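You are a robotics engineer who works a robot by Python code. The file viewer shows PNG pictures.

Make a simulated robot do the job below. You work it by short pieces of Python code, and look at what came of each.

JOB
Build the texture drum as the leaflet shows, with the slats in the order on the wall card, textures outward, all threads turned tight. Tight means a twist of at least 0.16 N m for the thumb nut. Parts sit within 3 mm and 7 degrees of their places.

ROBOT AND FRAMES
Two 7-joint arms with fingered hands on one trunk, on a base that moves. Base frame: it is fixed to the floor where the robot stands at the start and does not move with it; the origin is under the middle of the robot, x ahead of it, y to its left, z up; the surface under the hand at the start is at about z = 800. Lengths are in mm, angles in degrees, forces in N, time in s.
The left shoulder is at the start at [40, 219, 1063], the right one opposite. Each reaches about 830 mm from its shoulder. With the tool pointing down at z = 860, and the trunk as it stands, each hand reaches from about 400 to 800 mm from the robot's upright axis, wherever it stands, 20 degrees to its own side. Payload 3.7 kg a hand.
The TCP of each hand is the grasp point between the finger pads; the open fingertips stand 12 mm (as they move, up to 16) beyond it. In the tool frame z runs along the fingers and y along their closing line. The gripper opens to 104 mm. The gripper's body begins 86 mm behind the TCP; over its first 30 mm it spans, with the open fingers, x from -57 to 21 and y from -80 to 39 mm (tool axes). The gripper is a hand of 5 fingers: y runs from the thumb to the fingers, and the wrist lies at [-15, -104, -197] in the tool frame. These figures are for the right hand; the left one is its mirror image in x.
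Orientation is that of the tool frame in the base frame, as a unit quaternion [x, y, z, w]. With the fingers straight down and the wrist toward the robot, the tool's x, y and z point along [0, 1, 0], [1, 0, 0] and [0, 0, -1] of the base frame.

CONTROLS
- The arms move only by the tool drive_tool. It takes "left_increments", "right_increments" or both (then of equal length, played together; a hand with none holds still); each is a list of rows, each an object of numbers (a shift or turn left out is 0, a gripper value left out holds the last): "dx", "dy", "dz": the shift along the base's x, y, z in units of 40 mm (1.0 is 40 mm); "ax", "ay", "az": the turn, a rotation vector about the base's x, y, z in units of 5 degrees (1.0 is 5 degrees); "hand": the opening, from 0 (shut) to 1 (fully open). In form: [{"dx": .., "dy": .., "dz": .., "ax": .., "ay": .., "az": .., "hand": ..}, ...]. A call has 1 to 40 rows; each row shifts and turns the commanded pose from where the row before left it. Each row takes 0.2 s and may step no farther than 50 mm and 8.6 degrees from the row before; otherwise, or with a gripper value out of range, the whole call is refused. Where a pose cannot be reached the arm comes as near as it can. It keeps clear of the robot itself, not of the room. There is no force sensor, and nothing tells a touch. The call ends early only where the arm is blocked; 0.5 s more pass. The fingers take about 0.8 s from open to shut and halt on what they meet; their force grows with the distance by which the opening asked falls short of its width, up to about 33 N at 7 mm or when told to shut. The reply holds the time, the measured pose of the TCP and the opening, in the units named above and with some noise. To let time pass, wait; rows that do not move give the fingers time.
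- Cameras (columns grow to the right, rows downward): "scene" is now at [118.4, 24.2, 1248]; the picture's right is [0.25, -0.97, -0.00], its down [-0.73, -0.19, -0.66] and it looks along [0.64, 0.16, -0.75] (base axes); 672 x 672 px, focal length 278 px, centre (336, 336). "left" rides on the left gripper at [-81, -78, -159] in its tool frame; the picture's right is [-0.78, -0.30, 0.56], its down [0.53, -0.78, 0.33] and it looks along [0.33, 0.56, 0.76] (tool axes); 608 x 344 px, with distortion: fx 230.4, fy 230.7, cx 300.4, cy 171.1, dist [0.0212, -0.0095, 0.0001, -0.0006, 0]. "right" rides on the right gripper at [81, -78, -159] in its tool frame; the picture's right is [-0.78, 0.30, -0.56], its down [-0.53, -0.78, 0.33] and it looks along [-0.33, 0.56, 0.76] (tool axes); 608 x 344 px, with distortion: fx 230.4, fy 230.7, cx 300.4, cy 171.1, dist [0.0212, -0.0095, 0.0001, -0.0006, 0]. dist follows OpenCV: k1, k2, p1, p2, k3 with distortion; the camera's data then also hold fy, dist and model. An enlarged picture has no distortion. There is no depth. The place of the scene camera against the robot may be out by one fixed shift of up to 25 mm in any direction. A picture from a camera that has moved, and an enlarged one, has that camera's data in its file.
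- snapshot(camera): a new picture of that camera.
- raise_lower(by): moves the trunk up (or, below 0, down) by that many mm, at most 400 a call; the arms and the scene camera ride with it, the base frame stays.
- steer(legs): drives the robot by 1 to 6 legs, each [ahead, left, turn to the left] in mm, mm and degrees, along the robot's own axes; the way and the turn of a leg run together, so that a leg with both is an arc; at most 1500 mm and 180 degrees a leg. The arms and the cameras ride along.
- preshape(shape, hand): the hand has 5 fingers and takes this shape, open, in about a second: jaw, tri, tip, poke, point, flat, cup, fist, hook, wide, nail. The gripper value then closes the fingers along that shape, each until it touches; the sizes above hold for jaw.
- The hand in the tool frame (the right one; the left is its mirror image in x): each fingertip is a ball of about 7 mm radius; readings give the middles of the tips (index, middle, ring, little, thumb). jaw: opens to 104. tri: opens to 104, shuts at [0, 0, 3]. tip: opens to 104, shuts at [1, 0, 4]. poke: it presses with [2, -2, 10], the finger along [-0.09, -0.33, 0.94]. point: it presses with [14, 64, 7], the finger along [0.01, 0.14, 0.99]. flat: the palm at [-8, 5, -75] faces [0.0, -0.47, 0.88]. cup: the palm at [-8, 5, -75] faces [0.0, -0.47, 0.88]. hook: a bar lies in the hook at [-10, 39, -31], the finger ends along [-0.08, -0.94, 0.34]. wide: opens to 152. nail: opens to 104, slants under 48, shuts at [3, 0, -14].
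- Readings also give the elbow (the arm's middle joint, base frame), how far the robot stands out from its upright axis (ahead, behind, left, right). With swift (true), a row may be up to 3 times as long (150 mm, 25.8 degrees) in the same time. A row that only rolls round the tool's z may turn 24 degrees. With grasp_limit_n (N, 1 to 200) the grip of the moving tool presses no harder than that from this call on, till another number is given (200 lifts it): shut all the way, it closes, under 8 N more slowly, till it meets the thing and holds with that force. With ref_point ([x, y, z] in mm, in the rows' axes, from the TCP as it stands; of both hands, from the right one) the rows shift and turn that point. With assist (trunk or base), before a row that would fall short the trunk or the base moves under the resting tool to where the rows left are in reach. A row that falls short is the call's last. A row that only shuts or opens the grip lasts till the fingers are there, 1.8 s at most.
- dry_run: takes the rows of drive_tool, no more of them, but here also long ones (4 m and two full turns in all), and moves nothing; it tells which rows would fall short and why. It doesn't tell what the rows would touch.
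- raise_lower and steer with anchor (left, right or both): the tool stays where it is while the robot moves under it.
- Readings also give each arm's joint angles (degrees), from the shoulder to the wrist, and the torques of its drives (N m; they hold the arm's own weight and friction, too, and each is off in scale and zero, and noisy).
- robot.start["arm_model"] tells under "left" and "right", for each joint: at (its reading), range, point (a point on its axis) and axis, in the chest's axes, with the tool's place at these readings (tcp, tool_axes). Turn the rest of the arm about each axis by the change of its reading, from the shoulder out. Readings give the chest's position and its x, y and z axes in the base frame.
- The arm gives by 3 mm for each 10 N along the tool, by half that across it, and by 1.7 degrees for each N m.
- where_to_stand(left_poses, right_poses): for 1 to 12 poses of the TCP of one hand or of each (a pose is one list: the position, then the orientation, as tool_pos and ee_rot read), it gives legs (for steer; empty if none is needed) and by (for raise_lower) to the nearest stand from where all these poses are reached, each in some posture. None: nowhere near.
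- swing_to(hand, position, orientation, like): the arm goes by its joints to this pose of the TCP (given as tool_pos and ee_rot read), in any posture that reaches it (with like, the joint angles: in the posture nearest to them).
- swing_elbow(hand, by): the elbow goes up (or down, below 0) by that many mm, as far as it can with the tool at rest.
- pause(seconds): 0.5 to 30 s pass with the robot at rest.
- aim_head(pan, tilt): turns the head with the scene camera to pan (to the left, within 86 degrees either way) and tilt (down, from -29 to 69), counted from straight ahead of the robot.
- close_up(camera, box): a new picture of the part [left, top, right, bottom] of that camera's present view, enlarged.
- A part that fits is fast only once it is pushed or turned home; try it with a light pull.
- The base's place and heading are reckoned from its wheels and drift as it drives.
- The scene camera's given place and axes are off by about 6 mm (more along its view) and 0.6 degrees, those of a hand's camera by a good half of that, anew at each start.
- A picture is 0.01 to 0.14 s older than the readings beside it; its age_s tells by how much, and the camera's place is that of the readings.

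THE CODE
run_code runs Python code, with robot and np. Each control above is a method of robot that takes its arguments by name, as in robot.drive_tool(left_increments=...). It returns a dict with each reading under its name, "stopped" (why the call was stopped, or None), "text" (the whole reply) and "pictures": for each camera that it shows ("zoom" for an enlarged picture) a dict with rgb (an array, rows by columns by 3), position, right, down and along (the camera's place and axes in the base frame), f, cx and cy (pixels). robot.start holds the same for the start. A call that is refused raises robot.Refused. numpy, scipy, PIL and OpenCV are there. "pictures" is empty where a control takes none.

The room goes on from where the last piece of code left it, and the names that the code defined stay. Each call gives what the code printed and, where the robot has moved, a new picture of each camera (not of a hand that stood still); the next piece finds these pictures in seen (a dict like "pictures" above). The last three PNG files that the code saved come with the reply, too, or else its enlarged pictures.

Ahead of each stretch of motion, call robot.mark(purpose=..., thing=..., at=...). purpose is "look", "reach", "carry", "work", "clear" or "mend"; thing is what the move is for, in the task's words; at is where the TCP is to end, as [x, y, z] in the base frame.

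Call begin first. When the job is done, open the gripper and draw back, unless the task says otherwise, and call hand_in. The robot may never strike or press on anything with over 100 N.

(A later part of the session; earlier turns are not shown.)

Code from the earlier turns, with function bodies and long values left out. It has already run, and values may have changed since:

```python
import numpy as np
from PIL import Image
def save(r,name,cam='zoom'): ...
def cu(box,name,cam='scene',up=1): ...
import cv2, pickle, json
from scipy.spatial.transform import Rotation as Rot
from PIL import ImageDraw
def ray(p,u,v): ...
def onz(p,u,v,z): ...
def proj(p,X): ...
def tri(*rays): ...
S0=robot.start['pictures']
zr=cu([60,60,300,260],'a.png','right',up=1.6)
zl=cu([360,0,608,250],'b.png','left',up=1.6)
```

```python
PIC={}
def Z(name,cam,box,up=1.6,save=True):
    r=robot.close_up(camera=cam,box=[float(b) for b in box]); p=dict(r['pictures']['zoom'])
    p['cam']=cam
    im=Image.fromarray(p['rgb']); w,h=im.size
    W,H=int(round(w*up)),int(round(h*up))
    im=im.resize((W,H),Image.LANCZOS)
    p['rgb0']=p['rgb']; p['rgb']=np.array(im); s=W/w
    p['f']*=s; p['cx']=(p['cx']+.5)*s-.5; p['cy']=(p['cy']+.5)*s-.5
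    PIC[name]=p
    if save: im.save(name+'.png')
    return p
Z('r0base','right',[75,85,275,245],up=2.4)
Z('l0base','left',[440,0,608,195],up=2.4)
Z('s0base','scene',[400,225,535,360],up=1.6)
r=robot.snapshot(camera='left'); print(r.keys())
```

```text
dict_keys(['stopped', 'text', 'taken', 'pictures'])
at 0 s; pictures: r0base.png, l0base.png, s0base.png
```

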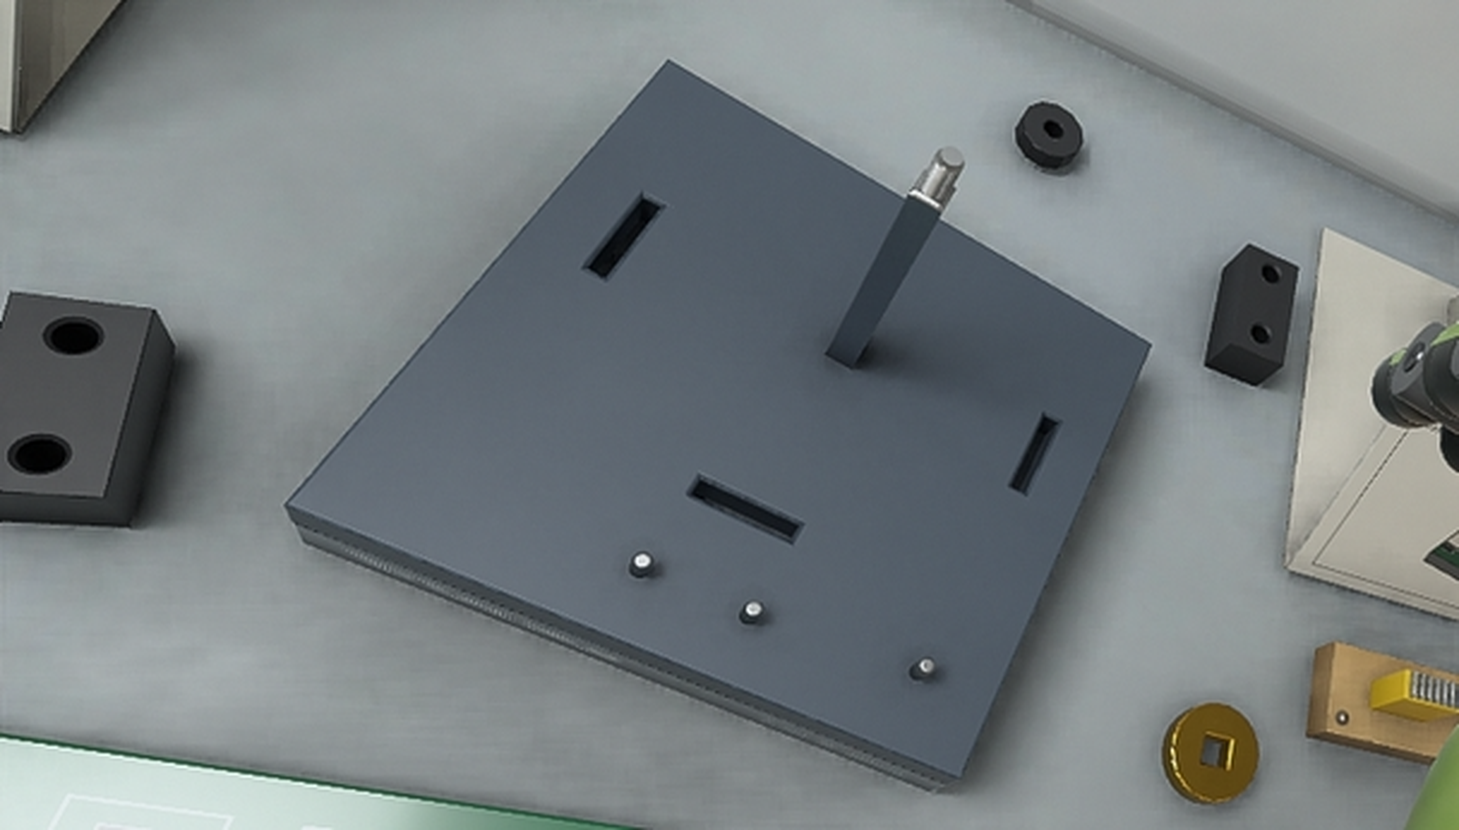

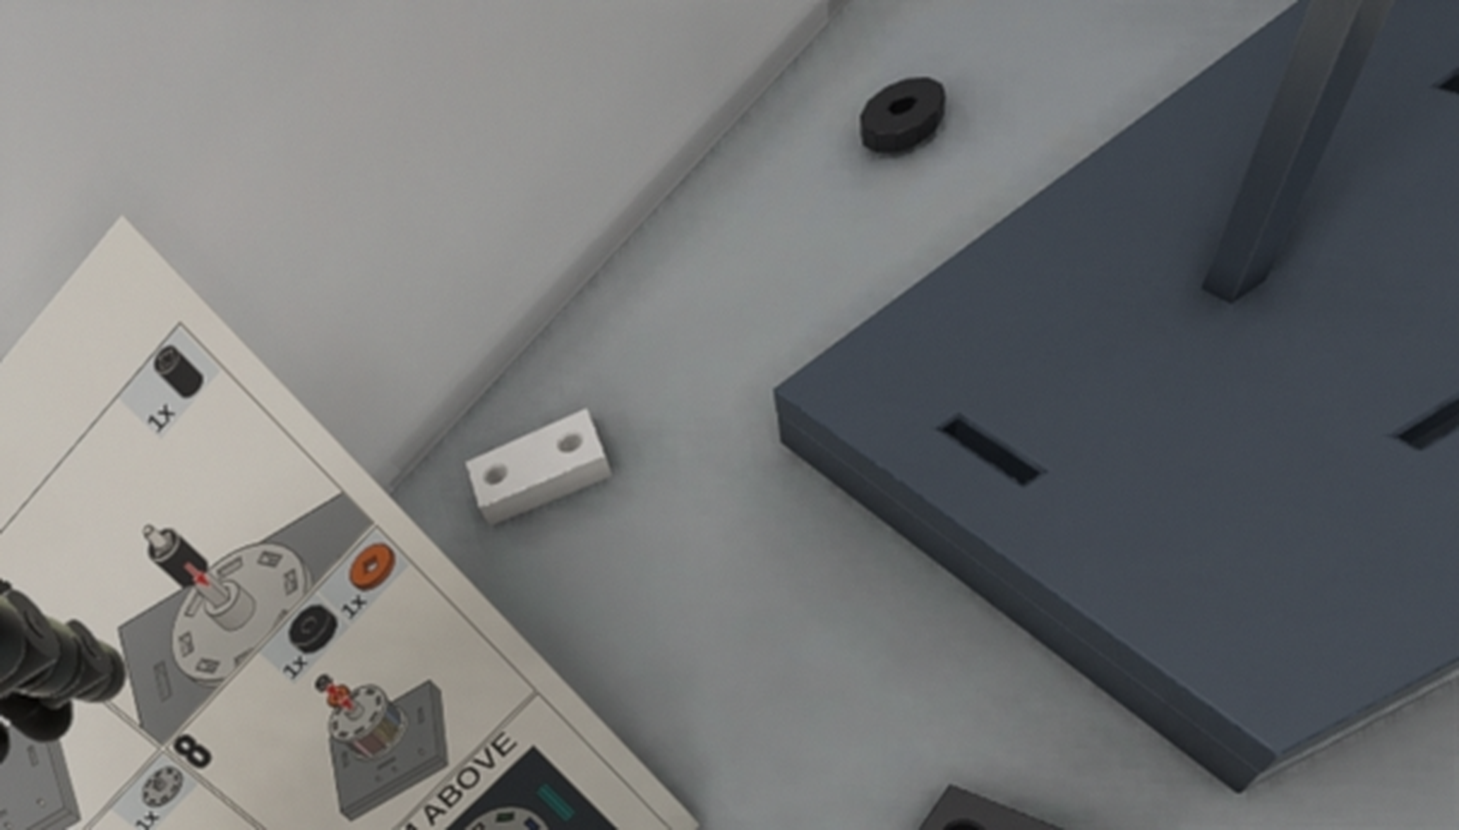

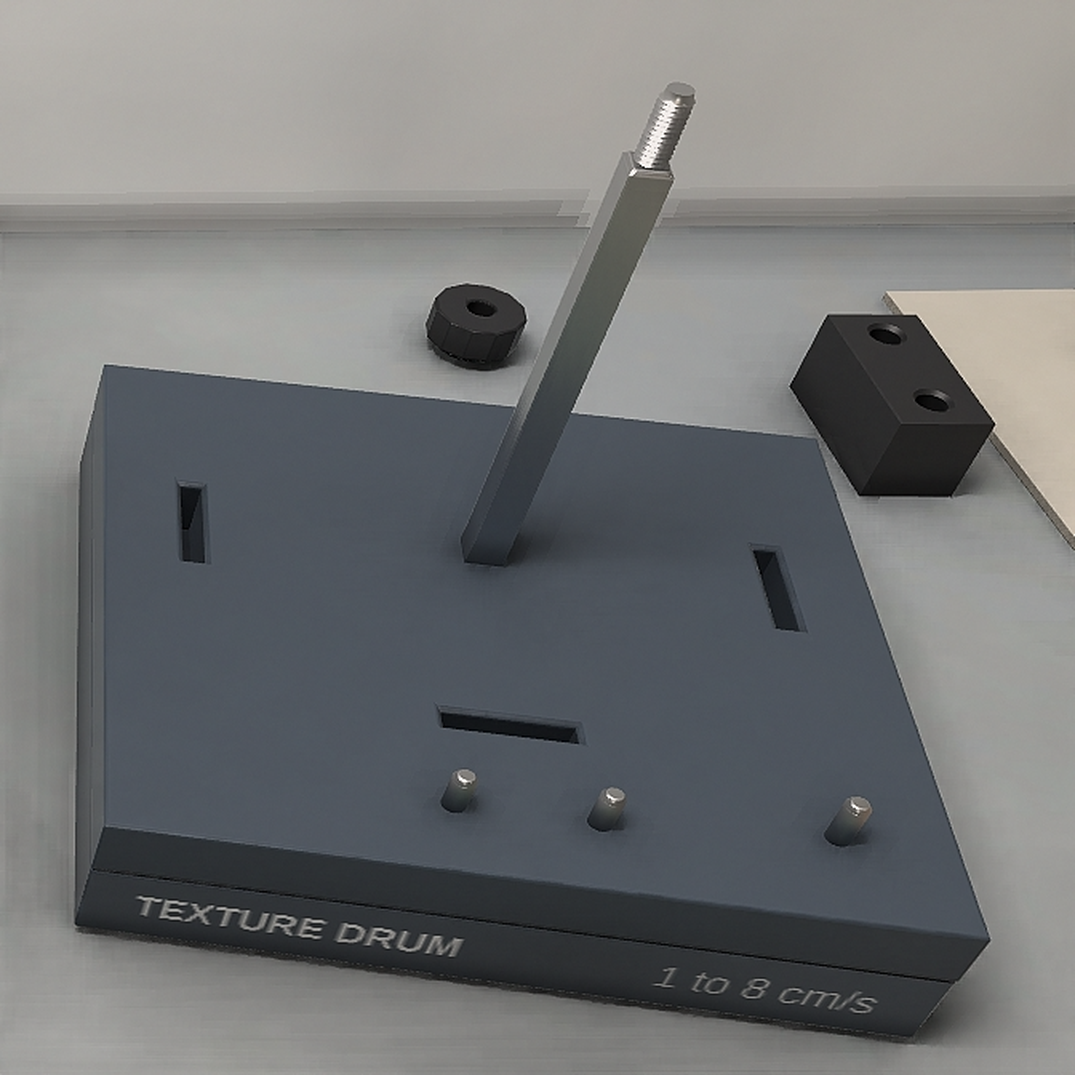

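```python
OBS={ # name: {pic:(u,v)}
'bBL':{'r0base':(668,60),'l0base':(774,390),'s0base':(105,365)},
'bBR':{'r0base':(1152,345),'s0base':(817,439)},
'bFL':{'r0base':(286,505),'l0base':(1275,756),'s0base':(105,825)},
'bFR':{'r0base':(962,779),'s0base':(990,938)},
'bFLb':{'r0base':(303,541),'l0base':(1241,792),'s0base':(76,924)},
'tip':{'r0base':(951,157),'s0base':(680,90)},
'p1':{'r0base':(642,561),'s0base':(464,776)},
'p2':{'r0base':(754,608),'s0base':(614,794)},
'p3':{'r0base':(927,665),'s0base':(858,803)},
'nut':{'r0base':(1053,129),'l0base':(902,105),'s0base':(480,308)},
'sL1':{'r0base':(643,191),'l0base':(936,429),'s0base':(176,481)},
'sL3':{'r0base':(607,281),'l0base':(1048,471),'s0base':(210,563)},
}
for k,o in OBS.items():
    rs=[ray(PIC[n],*uv) for n,uv in o.items()]
    X,e=tri(*rs); s=''
    if len(rs)==3: s=tri(*rs[:2])
    print(k,X,np.round(e,1),s)
def ortho(p,c,half,z,res=1.0,ang=0):
    # top view, up = direction ang (deg from +x)
    n=int(2*half[0]/res),int(2*half[1]/res)
    a=np.radians(ang); ex=np.array([np.cos(a),np.sin(a),0]); ey=np.array([-np.sin(a),np.cos(a),0])
    i,j=np.meshgrid(np.arange(n[0]),np.arange(n[1]),indexing='ij')
    X=np.array([c[0],c[1],z])+(half[0]-i*res)[...,None]*ex+(half[1]-j*res)[...,None]*ey
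    uv=proj(p,X.reshape(-1,3)).reshape(n[0],n[1],2).astype(np.float32)
    return cv2.remap(p['rgb'],uv[...,0],uv[...,1],cv2.INTER_CUBIC)
im=ortho(S0['scene'],(520,130),(330,720),800,1.0,0)
im=Image.fromarray(im); d=ImageDraw.Draw(im)
for x in range(200,851,100): d.line([(0,850-x),(1440,850-x)],fill=(255,0,0)); d.text((2,850-x),str(x),fill=(255,255,0))
for y in range(-500,851,100): d.line([(850-y,0),(850-y,660)],fill=(255,0,0)); d.text((850-y+2,2),str(y),fill=(255,255,0))
im.save('a.png')
```

```text
bBL [684.69 -14.22 857.81] [5.  4.7 5.4] (array([690.77, -13.92, 843.76]), [1.1024641823242303, 1.1024641823242947])
bBR [ 684.2  -206.22  873.13] [1.2 1.2] 
bFL [503.65 -27.81 855.15] [4.9 3.9 3.7] (array([504.01, -27.84, 844.04]), [2.402492073918563, 2.402492073918625])
bFR [ 510.04 -221.25  867.9 ] [0.2 0.2] 
bFLb [503.36 -28.26 819.87] [4.3 3.3 3. ] (array([503.64, -28.36, 809.99]), [2.270171728762066, 2.27017172876203])
tip [ 612.49 -117.   1000.51] [3. 3.] 
p1 [ 523.76 -108.01  875.62] [1.8 1.8] 
p2 [ 525.76 -140.54  876.6 ] [1.1 1.1] 
p3 [ 533.02 -192.13  880.21] [0.4 0.4] 
nut [ 780.96 -129.27  832.75] [4.4 5.7 6.5] (array([ 789.81, -131.49,  817.78]), [0.8806143305260092, 0.8806143305261057])
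sL1 [636.71 -37.01 857.3 ] [4.5 4.4 4.8] (array([640.86, -37.2 , 844.61]), [1.2285490007230726, 1.2285490007230282])
sL3 [603.59 -47.34 857.34] [5.  4.6 4.9] (array([606.9 , -47.72, 844.41]), [1.8707102388677495, 1.8707102388676262])
at 0 s; pictures: a.png
```

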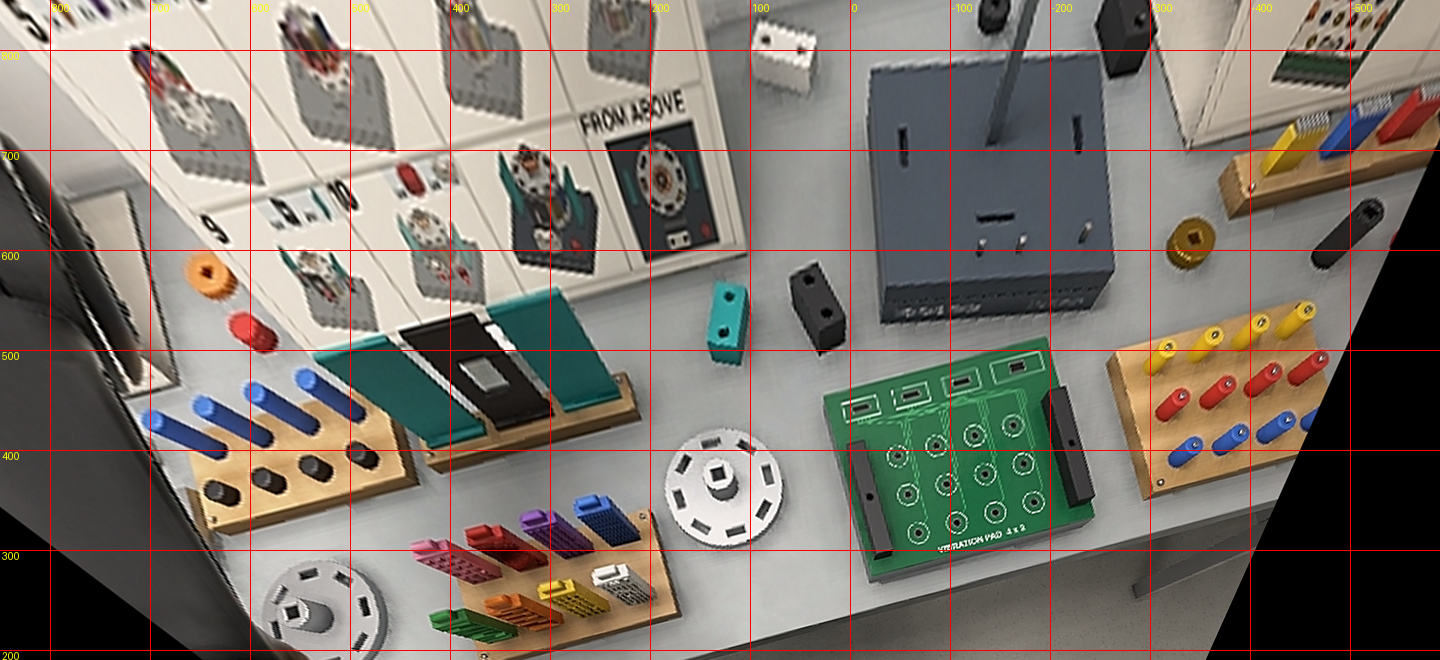

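```python
from scipy.optimize import least_squares
AM=robot.start['arm_model']
def rodr(a,t):
    a=np.array(a,float);a/=np.linalg.norm(a);K=np.array([[0,-a[2],a[1]],[a[2],0,-a[0]],[-a[1],a[0],0]])
    return np.eye(3)+np.sin(t)*K+(1-np.cos(t))*K@K
_AX={h:np.array(AM[h]['axis'])/np.linalg.norm(np.array(AM[h]['axis']),axis=1)[:,None] for h in AM}
_PT={h:np.array(AM[h]['point']) for h in AM}
_K={h:[np.array([[0,-a[2],a[1]],[a[2],0,-a[0]],[-a[1],a[0],0]]) for a in _AX[h]] for h in AM}
def fk(h,q,full=False):
    m=AM[h];R=np.eye(3);t=np.zeros(3);P=[];A=[]
    for i in range(7):
        p=_PT[h][i];P.append(R@p+t);A.append(R@_AX[h][i])
        th=np.radians(q[i]-m['at'][i]);K=_K[h][i]
        Ri=np.eye(3)+np.sin(th)*K+(1-np.cos(th))*K@K
        t=t+R@(p-Ri@p);R=R@Ri
    pos=R@np.array(m['tcp'])+t;Rt=R@np.array(m['tool_axes']).T
    return (pos,Rt,np.array(P),np.array(A)) if full else (pos,Rt)
def Rz(d): return Rot.from_euler('z',d,degrees=True).as_matrix()
R0=np.array([[0,1,0],[1,0,0],[0,0,-1]],float).T
def Rtool(yaw,pitch=0,roll=0):
    # yaw of the tool's y about z; pitch>0: fingers lean forward (tool z toward +y dir); roll: about closing line
    return Rz(yaw)@R0@Rot.from_euler('x',-pitch,degrees=True).as_matrix()@Rot.from_euler('y',roll,degrees=True).as_matrix()
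def ik1(h,p,R,q0,it=60,marg=3):
    lo,hi=np.array(AM[h]['range']).T; lo=lo+marg;hi=hi-marg;q=np.clip(np.array(q0,float),lo,hi)
    for k in range(it):
        pos,Rt,P,A=fk(h,q,True)
        e=np.r_[p-pos,200*Rot.from_matrix(R@Rt.T).as_rotvec()]
        if np.linalg.norm(e)<0.3: break
        J=np.vstack([np.cross(A,pos-P).T,200*A.T])
        act=np.ones(7)
        for _ in range(3):
            Ja=J*act; dq=Ja.T@np.linalg.solve(Ja@Ja.T+100*np.eye(6),e)
            bad=((q<=lo)&(dq<0))|((q>=hi)&(dq>0))
            if not bad.any():break
            act[bad]=0
        dq=np.degrees(dq);m=np.abs(dq).max()
        if m>25:dq*=25/m
        q=np.clip(q+dq,lo,hi)
    return q,np.linalg.norm(e)
rng=np.random.default_rng(0)
def iks(h,p,R,n=12):
    lo,hi=np.array(AM[h]['range']).T;out=[]
    for k in range(n):
        q0=np.array(AM[h]['at']) if k==0 else rng.uniform(lo,hi)
        q,e=ik1(h,p,R,q0)
        if e<1: out.append(q)
    return out
def tochest(p,R,st):
    x,y,hd,zc=st; M=Rz(hd).T
    return M@(np.array(p,float)-np.array([x,y,zc])),M@R
for h in AM:
    _,_,P,A=fk(h,AM[h]['at'],True); print(h,np.linalg.norm(P[3]-P[1]),np.linalg.norm(P[5]-P[3]))
    lo,hi=np.array(AM[h]['range']).T
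    print(max(np.linalg.norm(np.diff(fk(h,[80,30,0,e,0,0,0],True)[2][[1,5]],axis=0)) for e in range(2,60,2)))
print(Rtool(0,20))
# card and leaflet
Z('l0card','left',[60,30,340,200],up=2.4)
Z('s0card','scene',[170,90,370,290],up=1.6)
Z('s0r','scene',[532,290,672,430],up=1.6)
```

```text
left 317.8870396854832 293.41883034324843
611.2968352540639
right 317.9341598507465 293.48298076719885
611.4159171322635
[[ 0.    0.94  0.34]
 [ 1.    0.    0.  ]
 [ 0.    0.34 -0.94]]
at 0 s; pictures: l0card.png, s0card.png, s0r.png
```

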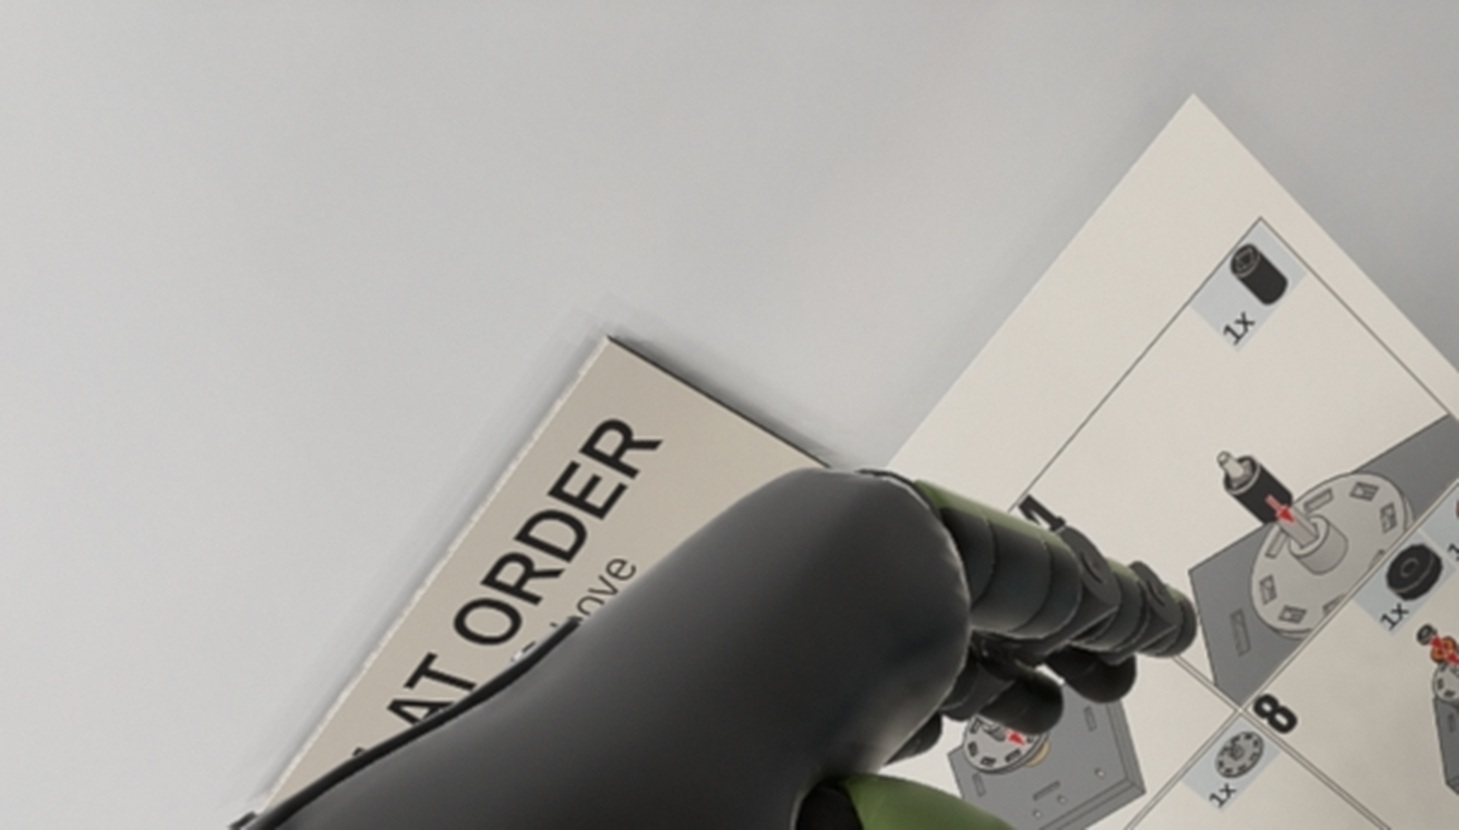

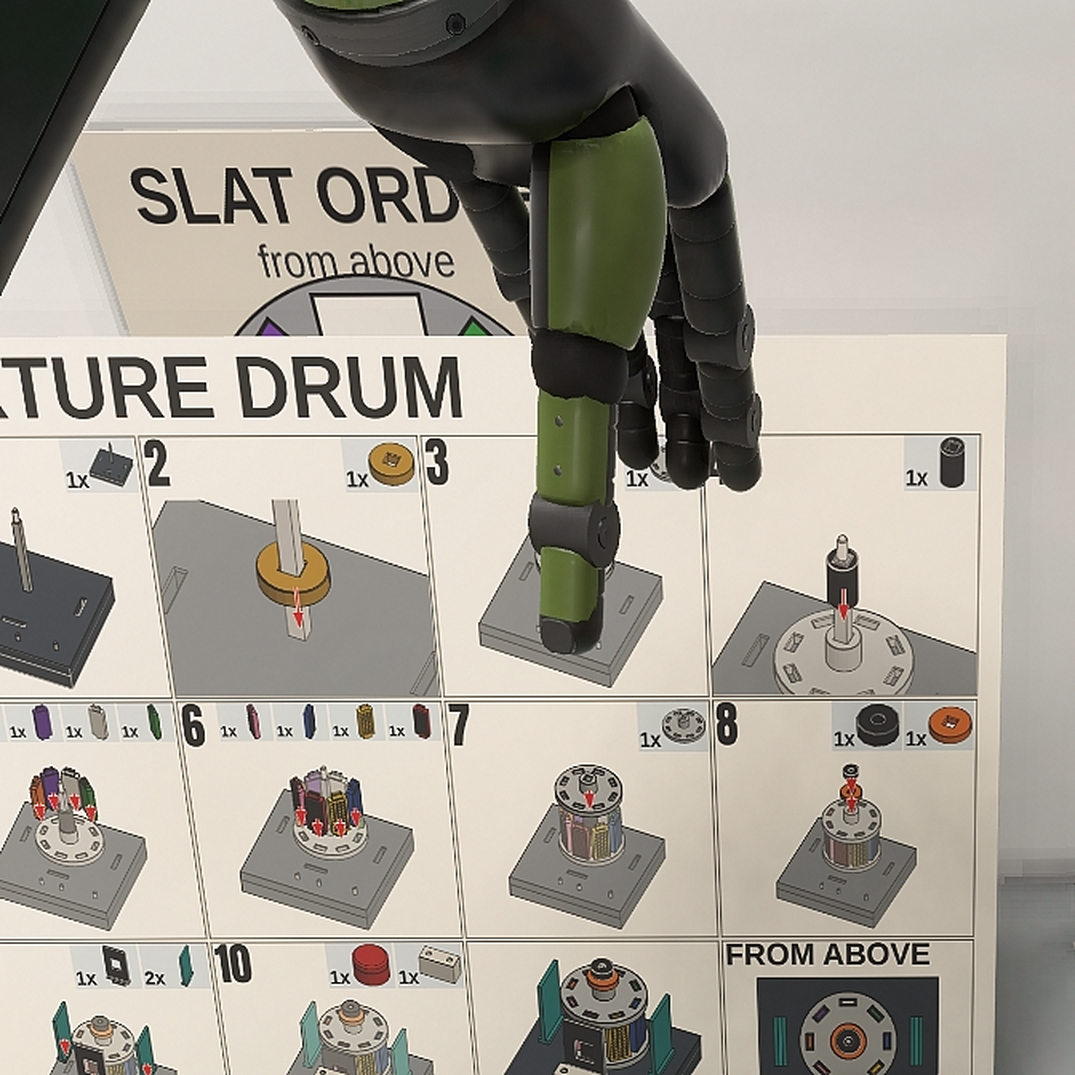

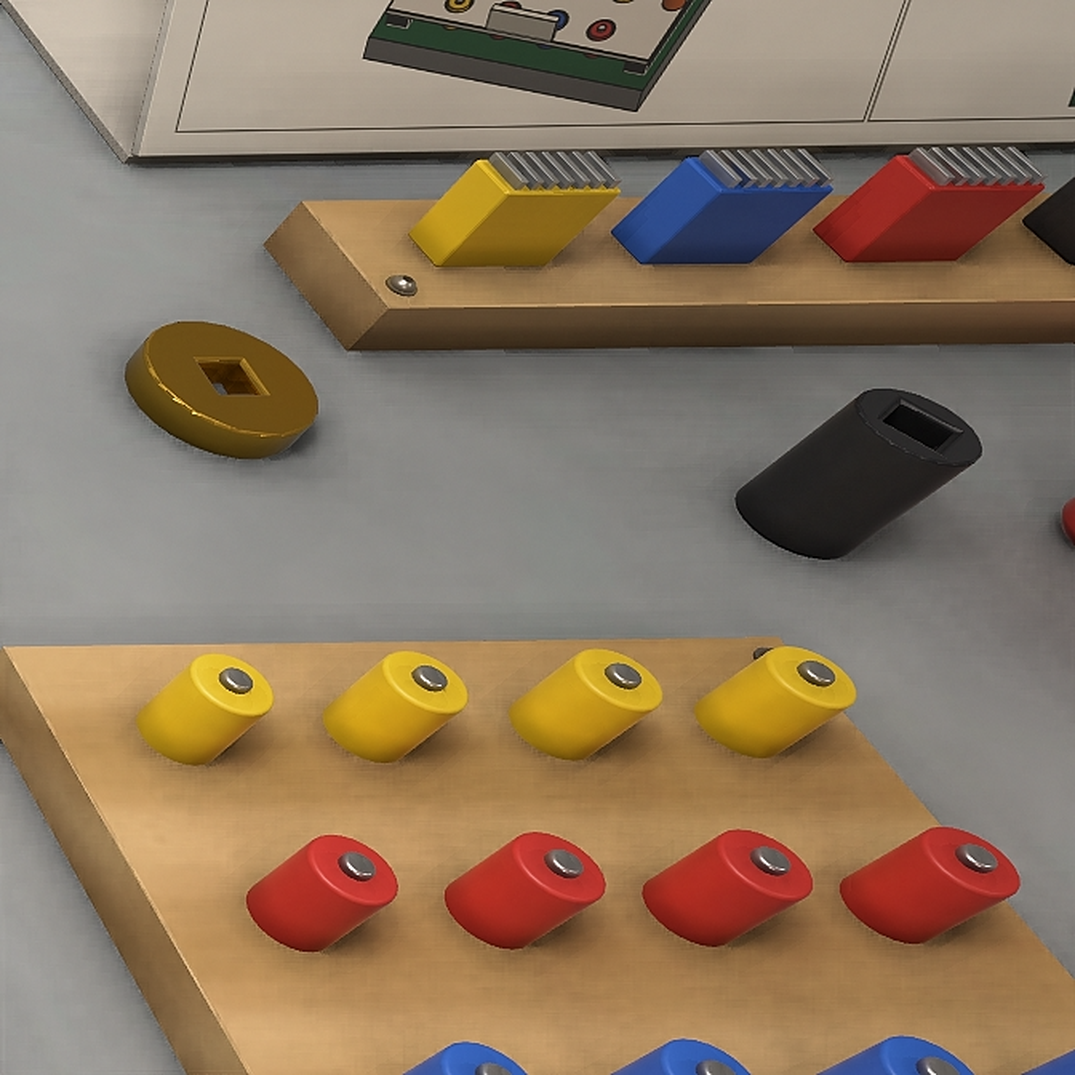

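```python
Z('l0b','left',[400,170,608,344],up=2.4)
Z('r0b','right',[0,120,300,344],up=2.4)
Z('s0b','scene',[310,240,550,480],up=2)
```

```text
at 0 s; pictures: l0b.png, r0b.png, s0b.png
```

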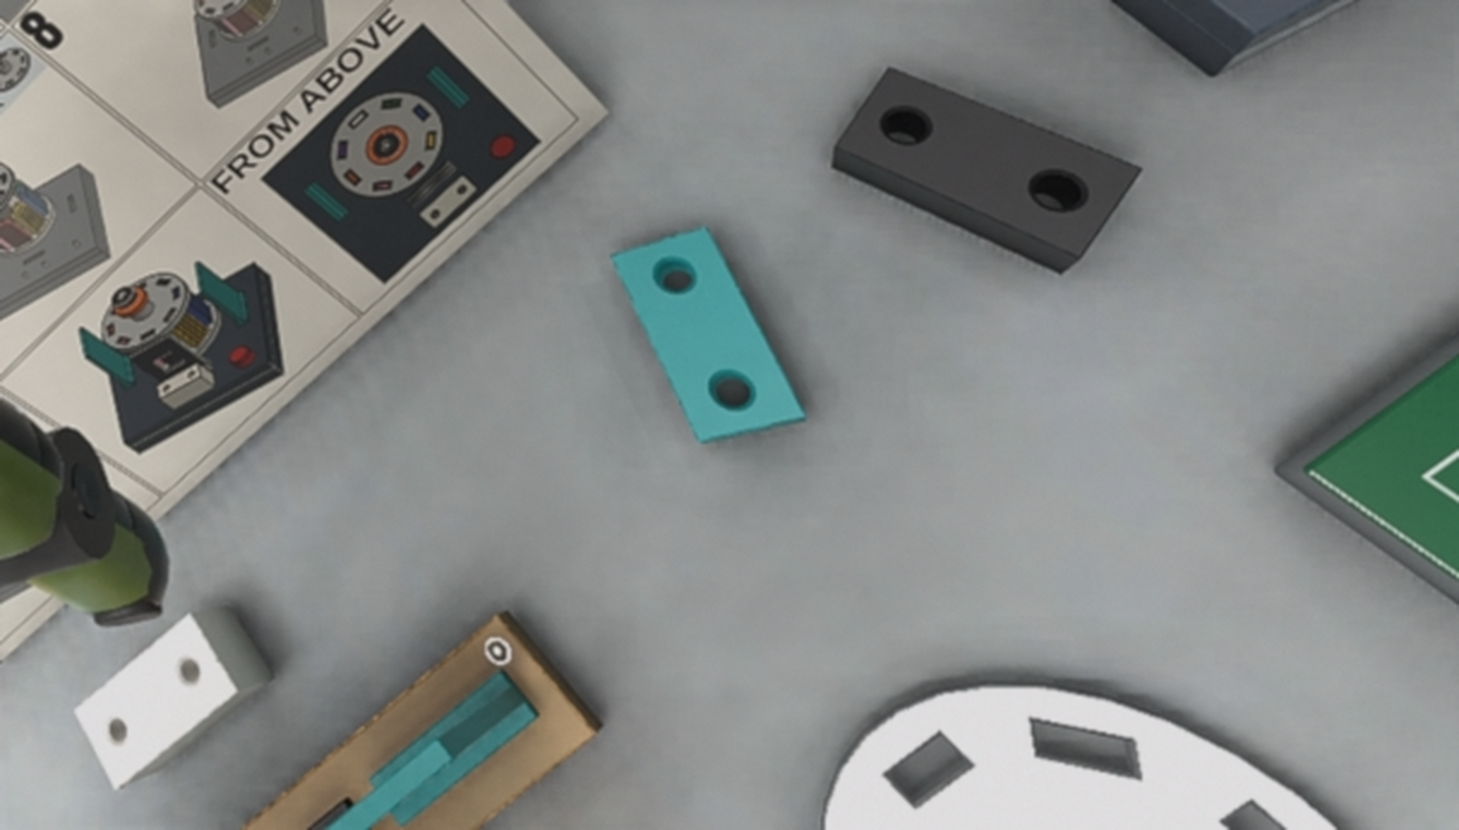

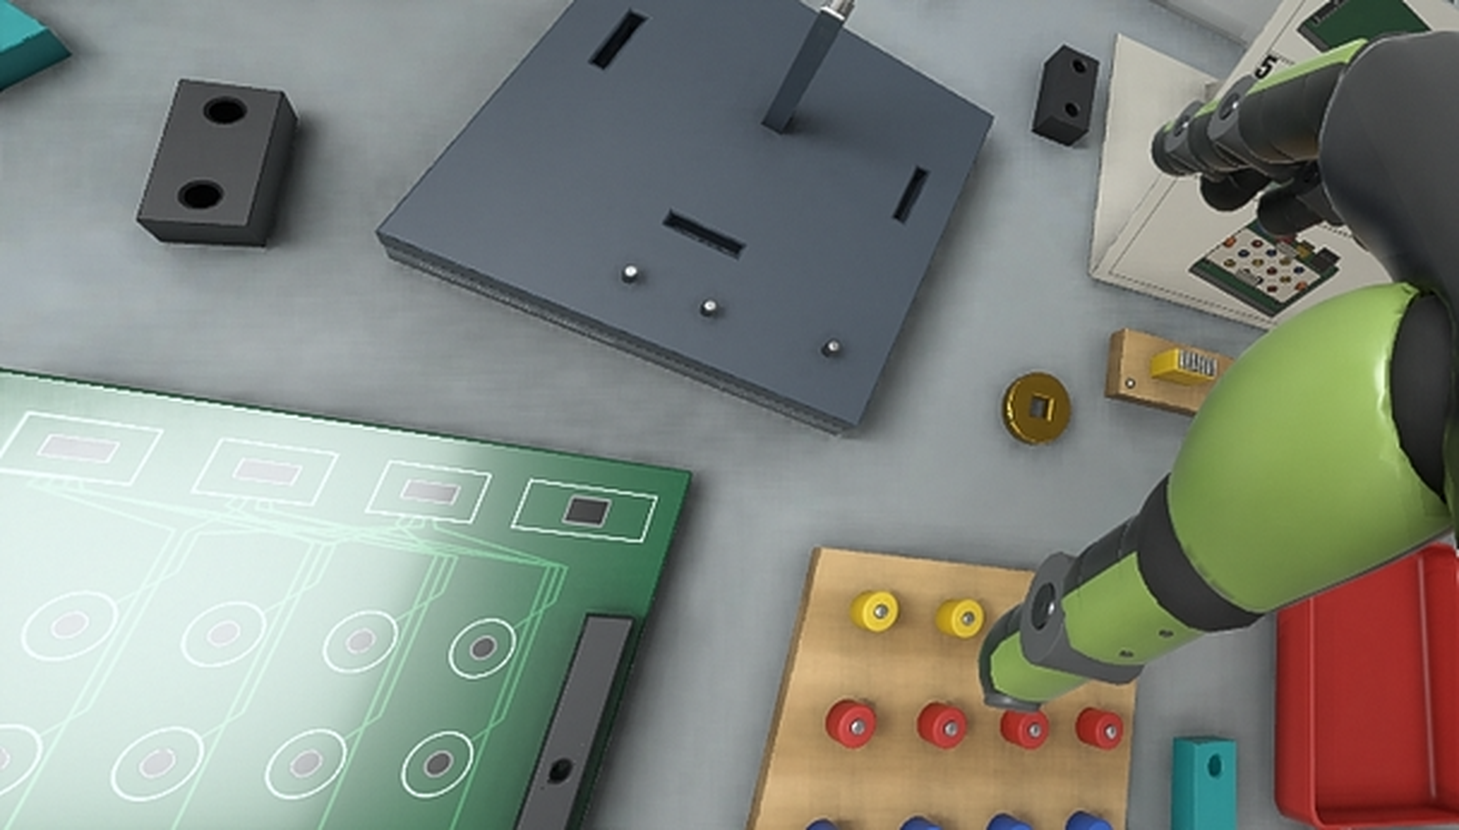

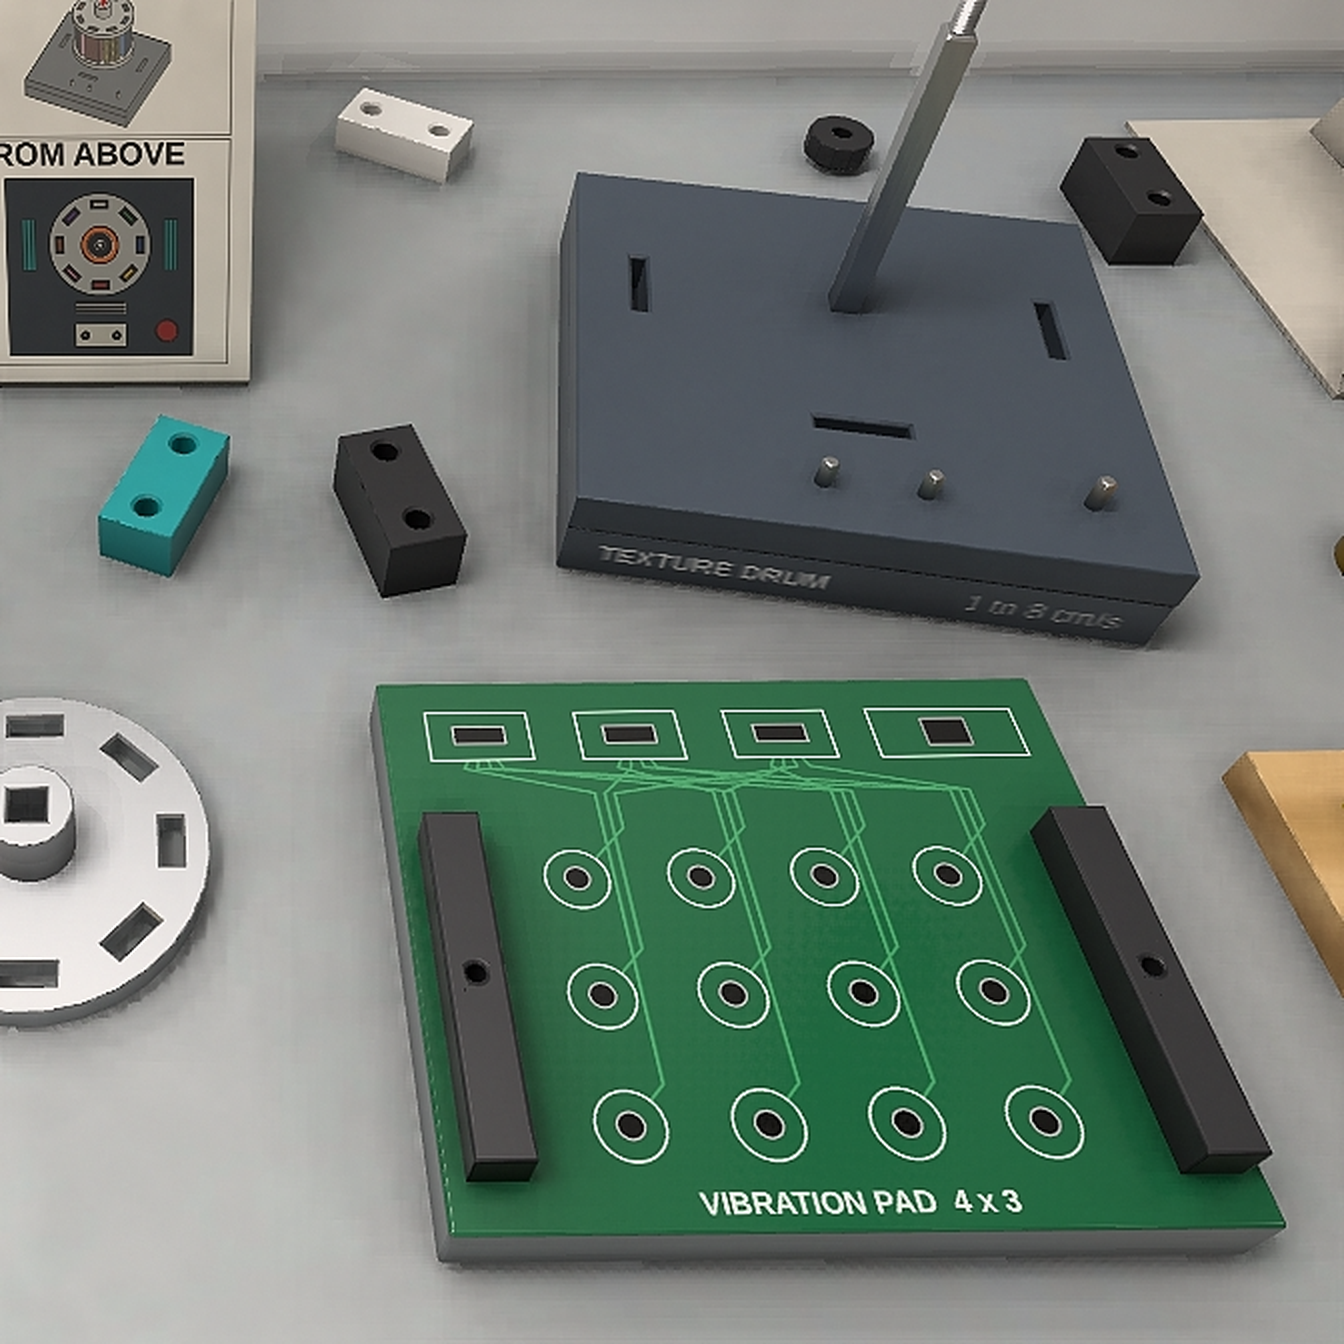

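```python
def add(pic,**kw):
    for k,v in kw.items(): OBS.setdefault(k,{})[pic]=v
add('l0b',k1=(906,125),k2=(1058,190),t1=(675,275),t2=(731,390),pcbBL=(1306,471),lfBR=(607,112),lfbtn=(503,146),ps1=(498,651),wb1=(189,670),wb2=(118,730))
add('r0b',k1=(224,110),k2=(200,194),pcbBR=(692,472),c14=(483,648),c13=(360,641),c12=(224,633),c11=(70,625),c24=(439,763),c23=(306,763),c22=(157,763),rail=(560,770),kb1=(1079,66),kb2=(1072,109),y1=(880,611),y2=(968,619),rd1=(857,727),rd2=(950,729),scr=(1130,383),br=(1042,406))
add('s0b',k1=(385,450),k2=(418,518),t1=(182,444),t2=(146,507),pcbBL=(377,686),pcbBR=(1027,680),lfBR=(249,381),lfbtn=(167,330),c14=(947,875),c13=(824,877),c12=(700,878),c11=(576,879),c24=(993,992),c23=(863,993),c22=(733,994),rail=(1154,966),kb1=(1127,151),kb2=(1159,197),w1=(371,107),w2=(439,130))
add('l0base',w1=(495,475),w2=(569,442))
add('s0r',y1=(236,680),y2=(429,678),rd1=(357,864),rd2=(562,862),scr=(401,284),br=(233,376))
add('l0card',lfTR=(1193,94),lf4=(1261,217)); add('s0card',lfTR=(1007,335),lf4=(981,433))
SAMEZ={'basetop':['bBL','bBR','bFL','bFR','sL1','sL3'],'pins':['p1','p2','p3'],'pcb':['pcbBL','pcbBR','c14','c13','c12','c11','c24','c23','c22'],'k':['k1','k2'],'t':['t1','t2'],'kb':['kb1','kb2'],'y':['y1','y2','rd1','rd2'],'w':['w1','w2'],'wb':['wb1','wb2']}
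STAND=0; SHOT=0; HEAD={0:0.1}
for p in PIC.values(): p['stand']=0;p['shot']=0
CAL={'scene':np.zeros(6),'left':np.zeros(6),'right':np.zeros(6),'shift':np.zeros(3),'st':{},'shot':{}}
def cor(p,C=None):
    C=C or CAL
    R=np.array([p['right'],p['down'],p['along']],float).T; o=np.array(p['position'],float)
    U,_,Vt=np.linalg.svd(R);R=U@Vt
    c=C[p['cam']]
    s=C['shot'].get((p['cam'],p['shot']))
    if s is not None: c=c+s
    o=o+R@c[:3]; R=R@Rot.from_rotvec(np.radians(c[3:])).as_matrix()
    if p['cam']=='scene': o=o+Rz(HEAD[p['stand']])@C['shift']
    s=C['st'].get(p['stand'])
    if s is not None:
        M=Rz(s[2]); c0=np.array([500.,0,0]); o=M@(o-c0)+c0+np.array([s[0],s[1],0]);R=M@R
    q=dict(p);q['position']=o;q['right'],q['down'],q['along']=R.T
    return q
def C_(n): return cor(PIC[n])
PTS={}
from scipy.sparse import lil_matrix
def BA(verbose=True,shot_sig=(0.3,0.06),sig=0.0006):
    global CAL
    names=[k for k,o in OBS.items() if len({(PIC[n]['cam'],PIC[n]['shot']) for n in o})>=2]
    pics=sorted({n for k in names for n in OBS[k]})
    shots=sorted({(PIC[n]['cam'],PIC[n]['shot']) for n in pics})
    sts=sorted({PIC[n]['stand'] for n in pics}-{STAND})
    X0=np.array([tri(*[ray(C_(n),*uv) for n,uv in OBS[k].items()])[0] for k in names])
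    x0=np.r_[CAL['scene'],CAL['left'],CAL['right'],CAL['shift'],np.ravel([CAL['st'].get(s,np.zeros(3)) for s in sts]),np.ravel([CAL['shot'].get(s,np.zeros(6)) for s in shots]),X0.ravel()]
    n1=21+3*len(sts);n2=n1+6*len(shots)
    def un(x):
        return {'scene':x[:6],'left':x[6:12],'right':x[12:18],'shift':x[18:21],'st':{s:x[21+3*i:24+3*i] for i,s in enumerate(sts)},'shot':{s:x[n1+6*i:n1+6*i+6] for i,s in enumerate(shots)}},x[n2:].reshape(-1,3)
    pr=np.r_[[3,3,5,.4,.4,.4],[2,2,3,.25,.25,.25]*2,[12]*3,[15,15,1.5]*len(sts),([shot_sig[0]]*3+[shot_sig[1]]*3)*len(shots)]
    idx={k:i for i,k in enumerate(names)}
    per={n:([idx[k] for k in names if n in OBS[k]],np.array([OBS[k][n] for k in names if n in OBS[k]],float)) for n in pics}
    grp=[[idx[k] for k in g if k in idx] for g in SAMEZ.values()];grp=[g for g in grp if len(g)>1]
    def res(x):
        C,X=un(x);r=[]
        for n in pics:
            i,uv=per[n];p=cor(PIC[n],C);s=max(sig*p['f'],1.0)
            r.append(((proj(p,X[i]).reshape(-1,2)-uv)/s).ravel())
        for g in grp: r.append((X[g,2]-X[g,2].mean())/0.15)
        r.append(x[:n2]/pr)
        return np.concatenate(r)
    m=len(res(x0));S=lil_matrix((m,len(x0)),dtype=int);row=0
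    for n in pics:
        i,uv=per[n];p=PIC[n];ci={'scene':0,'left':6,'right':12}[p['cam']];si=shots.index((p['cam'],p['shot']))
        for j in i:
            S[row:row+2,ci:ci+6]=1;S[row:row+2,18:n1]=1;S[row:row+2,n1+6*si:n1+6*si+6]=1;S[row:row+2,n2+3*j:n2+3*j+3]=1;row+=2
    for g in grp:
        for j in g: S[row:row+len(g),n2+3*j+2]=1
        row+=len(g)
    for j in range(n2):S[row+j,j]=1
    from scipy.optimize._numdiff import approx_derivative,group_columns
    gc=group_columns(S);x=x0.copy()
    for it in range(8):
        r=res(x);J=approx_derivative(res,x,method='2-point',abs_step=1e-4,sparsity=(S,gc),f0=r).toarray()
        w=np.ones(m);w[:row]=1/np.sqrt(np.maximum(1,np.abs(r[:row])/2))
        H=(J*w[:,None]).T@(J*w[:,None]);dx=-np.linalg.solve(H+1e-6*np.eye(len(x)),(J*w[:,None]).T@(r*w));x+=dx
        if np.abs(dx).max()<.01:break
    C,X=un(x);CAL=C;sd=np.sqrt(np.diag(np.linalg.inv(H)))
    PTS.update({k:X[i].copy() for k,i in idx.items()})
    for k in ['scene','left','right','shift']:print(k,C[k])
    print('sd',sd[:21]); print('st',C['st'],'cost',(r**2).sum(),'m-n',m-len(x))
    for n in pics:
        i,uv=per[n];p=cor(PIC[n]);e=np.linalg.norm(proj(p,X[i]).reshape(-1,2)-uv,axis=1)
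        for j,ee in zip(i,e):
            if ee>3*max(sig*p['f'],1):print('  out',n,names[j],round(ee,1))
    if verbose:
        for k,i in idx.items():print(k,X[i],sd[n2+3*i:n2+3*i+3])
BA()
for i in range(3):
    p=robot.snapshot(camera='left')['pictures']['left'];print(p['position'],np.round(p['along']*1000,1))
```

```text
scene [ 0.08  0.78  1.91  0.12 -0.11 -0.04]
left [-0.14  1.2  -3.45  0.07 -0.14  0.27]
right [ 0.46 -1.16  3.05 -0.07  0.01 -0.09]
shift [ -1.72  -1.72 -16.49]
sd [2.91 2.92 4.63 0.13 0.15 0.15 1.81 1.68 2.33 0.16 0.18 0.15 1.85 1.7  2.1  0.15 0.16 0.16 5.09 3.5  4.4 ]
st {} cost 43.15337099957381 m-n 86
bBL [691.33 -15.31 842.04] [4.07 1.81 5.5 ]
bBR [ 705.41 -213.41  842.06] [4.28 3.08 5.5 ]
bFL [503.85 -28.76 842.01] [2.28 1.7  5.49]
bFR [ 517.99 -226.95  842.05] [2.43 3.11 5.49]
bFLb [503.5  -29.21 806.34] [2.33 1.73 5.92]
tip [ 628.8  -118.95  976.38] [3.3  2.06 3.99]
p1 [ 530.59 -108.93  852.72] [2.47 2.03 5.36]
p2 [ 533.28 -142.71  852.72] [2.5  2.29 5.36]
p3 [ 542.98 -197.28  852.84] [2.6  2.79 5.36]
nut [ 788.97 -132.71  817.53] [5.37 2.47 5.94]
sL1 [641.42 -38.59 842.07] [3.52 1.79 5.49]
sL3 [607.28 -49.06 842.11] [3.17 1.79 5.49]
k1 [521.17  38.48 830.8 ] [2.42 1.81 5.61]
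k2 [491.31  22.55 830.8 ] [2.22 1.75 5.61]
t1 [512.39 111.11 824.1 ] [2.37 2.26 5.67]
t2 [478.89 116.59 824.07] [2.16 2.29 5.66]
pcbBL [419.78  25.23 826.7 ] [1.96 1.75 5.64]
lfBR [569.59  97.88 807.3 ] [2.88 2.2  5.93]
lfbtn [570.41 131.55 825.98] [2.86 2.45 5.7 ]
pcbBR [ 473.87 -175.2   826.67] [2.18 2.59 5.64]
c14 [ 393.59 -144.87  826.72] [1.95 2.32 5.64]
c13 [ 384.19 -110.31  826.72] [1.95 2.06 5.64]
c12 [375.1  -75.76 826.69] [1.95 1.86 5.64]
c11 [365.82 -41.19 826.69] [1.97 1.75 5.64]
c24 [ 359.13 -154.27  826.69] [2.02 2.4  5.64]
c23 [ 349.78 -119.62  826.72] [2.04 2.13 5.64]
c22 [340.48 -85.06 826.75] [2.06 1.92 5.64]
rail [ 368.59 -189.78  841.67] [2.   2.7  5.48]
kb1 [ 784.37 -247.83  830.41] [5.53 3.58 5.87]
kb2 [ 751.96 -255.9   830.41] [5.13 3.64 5.87]
y1 [ 452.14 -274.12  841.06] [2.11 3.57 5.5 ]
y2 [ 462.98 -314.29  841.05] [2.2  4.01 5.5 ]
rd1 [ 410.15 -285.65  841.1 ] [2.03 3.69 5.5 ]
rd2 [ 420.95 -325.61  841.08] [2.08 4.13 5.5 ]
scr [ 613.92 -364.08  821.59] [3.58 4.78 5.92]
br [ 579.   -321.05  811.6 ] [3.15 4.23 5.98]
w1 [750.86  78.83 820.7 ] [5.02 2.21 5.92]
w2 [741.55  46.21 820.66] [4.89 2.03 5.92]
lfTR [ 716.27  135.6  1065.63] [4.67 2.45 3.24]
lf4 [ 697.73  139.77 1040.  ] [4.3  2.48 3.47]
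[ 456.6  117.8 1219.4] [ 554.5  333.9 -762.2]
[ 456.6  117.8 1219.4] [ 554.5  333.9 -762.2]
[ 456.6  117.8 1219.4] [ 554.5  333.9 -762.2]
at 0 s; pictures: none, as the robot has not moved
```

```python
Z('s0slat','scene',[120,340,280,480],up=1.6,save=False)
Z('s0plate','scene',[135,260,295,380],up=1.6,save=False)
Z('s0d1','scene',[265,345,365,445],up=1.6,save=False)
Z('s0d2','scene',[30,355,130,455],up=1.6,save=False)
def height(p,top,bot,zb):
    B=onz(p,*bot,zb);o,d=ray(p,*top)
    X,e=tri((o,d),(B,np.array([0,0,1.])))
    return B,X[2],e[0]
zt=805
p=C_('s0slat')
print('rack',height(p,(966,821),(977,843),zt))
zr=height(p,(966,821),(977,843),zt)[1]
print('white FR',height(p,(848,627),(910,741),zr)); print('white FL',height(p,(706,629),(787,743),zr))
print('green FR',height(p,(176,639),(311,751),zr)); print('blue FR',height(p,(897,380),(953,509),zr));print('pink FR',height(p,(290,388),(404,517),zr))
zs=height(p,(848,627),(910,741),zr)[1]
for uv in [(848,627),(706,629),(855,579),(715,581)]:print(onz(p,*uv,zs))
p=C_('s0plate')
print('prack',height(p,(1012,731),(1021,763),zt));zr2=height(p,(1012,731),(1021,763),zt)[1]
print('teal R',height(p,(935,447),(984,683),zr2+5))
print('red',onz(p,104,360,zt+15),'orange',onz(p,114,256,zt+8))
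p=C_('s0d1');print('disc1',height(p,(535,811),(535,841),zt));print(onz(p,540,500,zt+8),onz(p,200,500,zt+8),onz(p,885,500,zt+8),height(p,(535,493),(540,562),zt+8))
p=C_('s0d2');print('disc2',onz(p,380,460,zt+28))
p=C_('s0r');print('spacer',height(p,(920,428),(795,510),zt))
p=C_('l0b');print([onz(p,*uv,zt+30) for uv in [(189,670),(118,730)]], height(p,(240,693),(270,679),zt))
print('table edge',onz(C_('s0slat'),500,1052,zt),onz(C_('s0slat'),1000,1046,zt))
print('wall',onz(C_('s0base'),100,230,zt))
```

```text
Traceback (most recent call last):
  File "code12", line 10, in <module>
    p=C_('s0slat')
  File "code11", line 27, in C_
    def C_(n): return cor(PIC[n])
                      ~~~^^^^^^^^
  File "code11", line 18, in cor
    s=C['shot'].get((p['cam'],p['shot']))
                              ~^^^^^^^^
KeyError: 'shot'
at 0 s; pictures: 034_zoom.png, 035_zoom.png, 036_zoom.png
```

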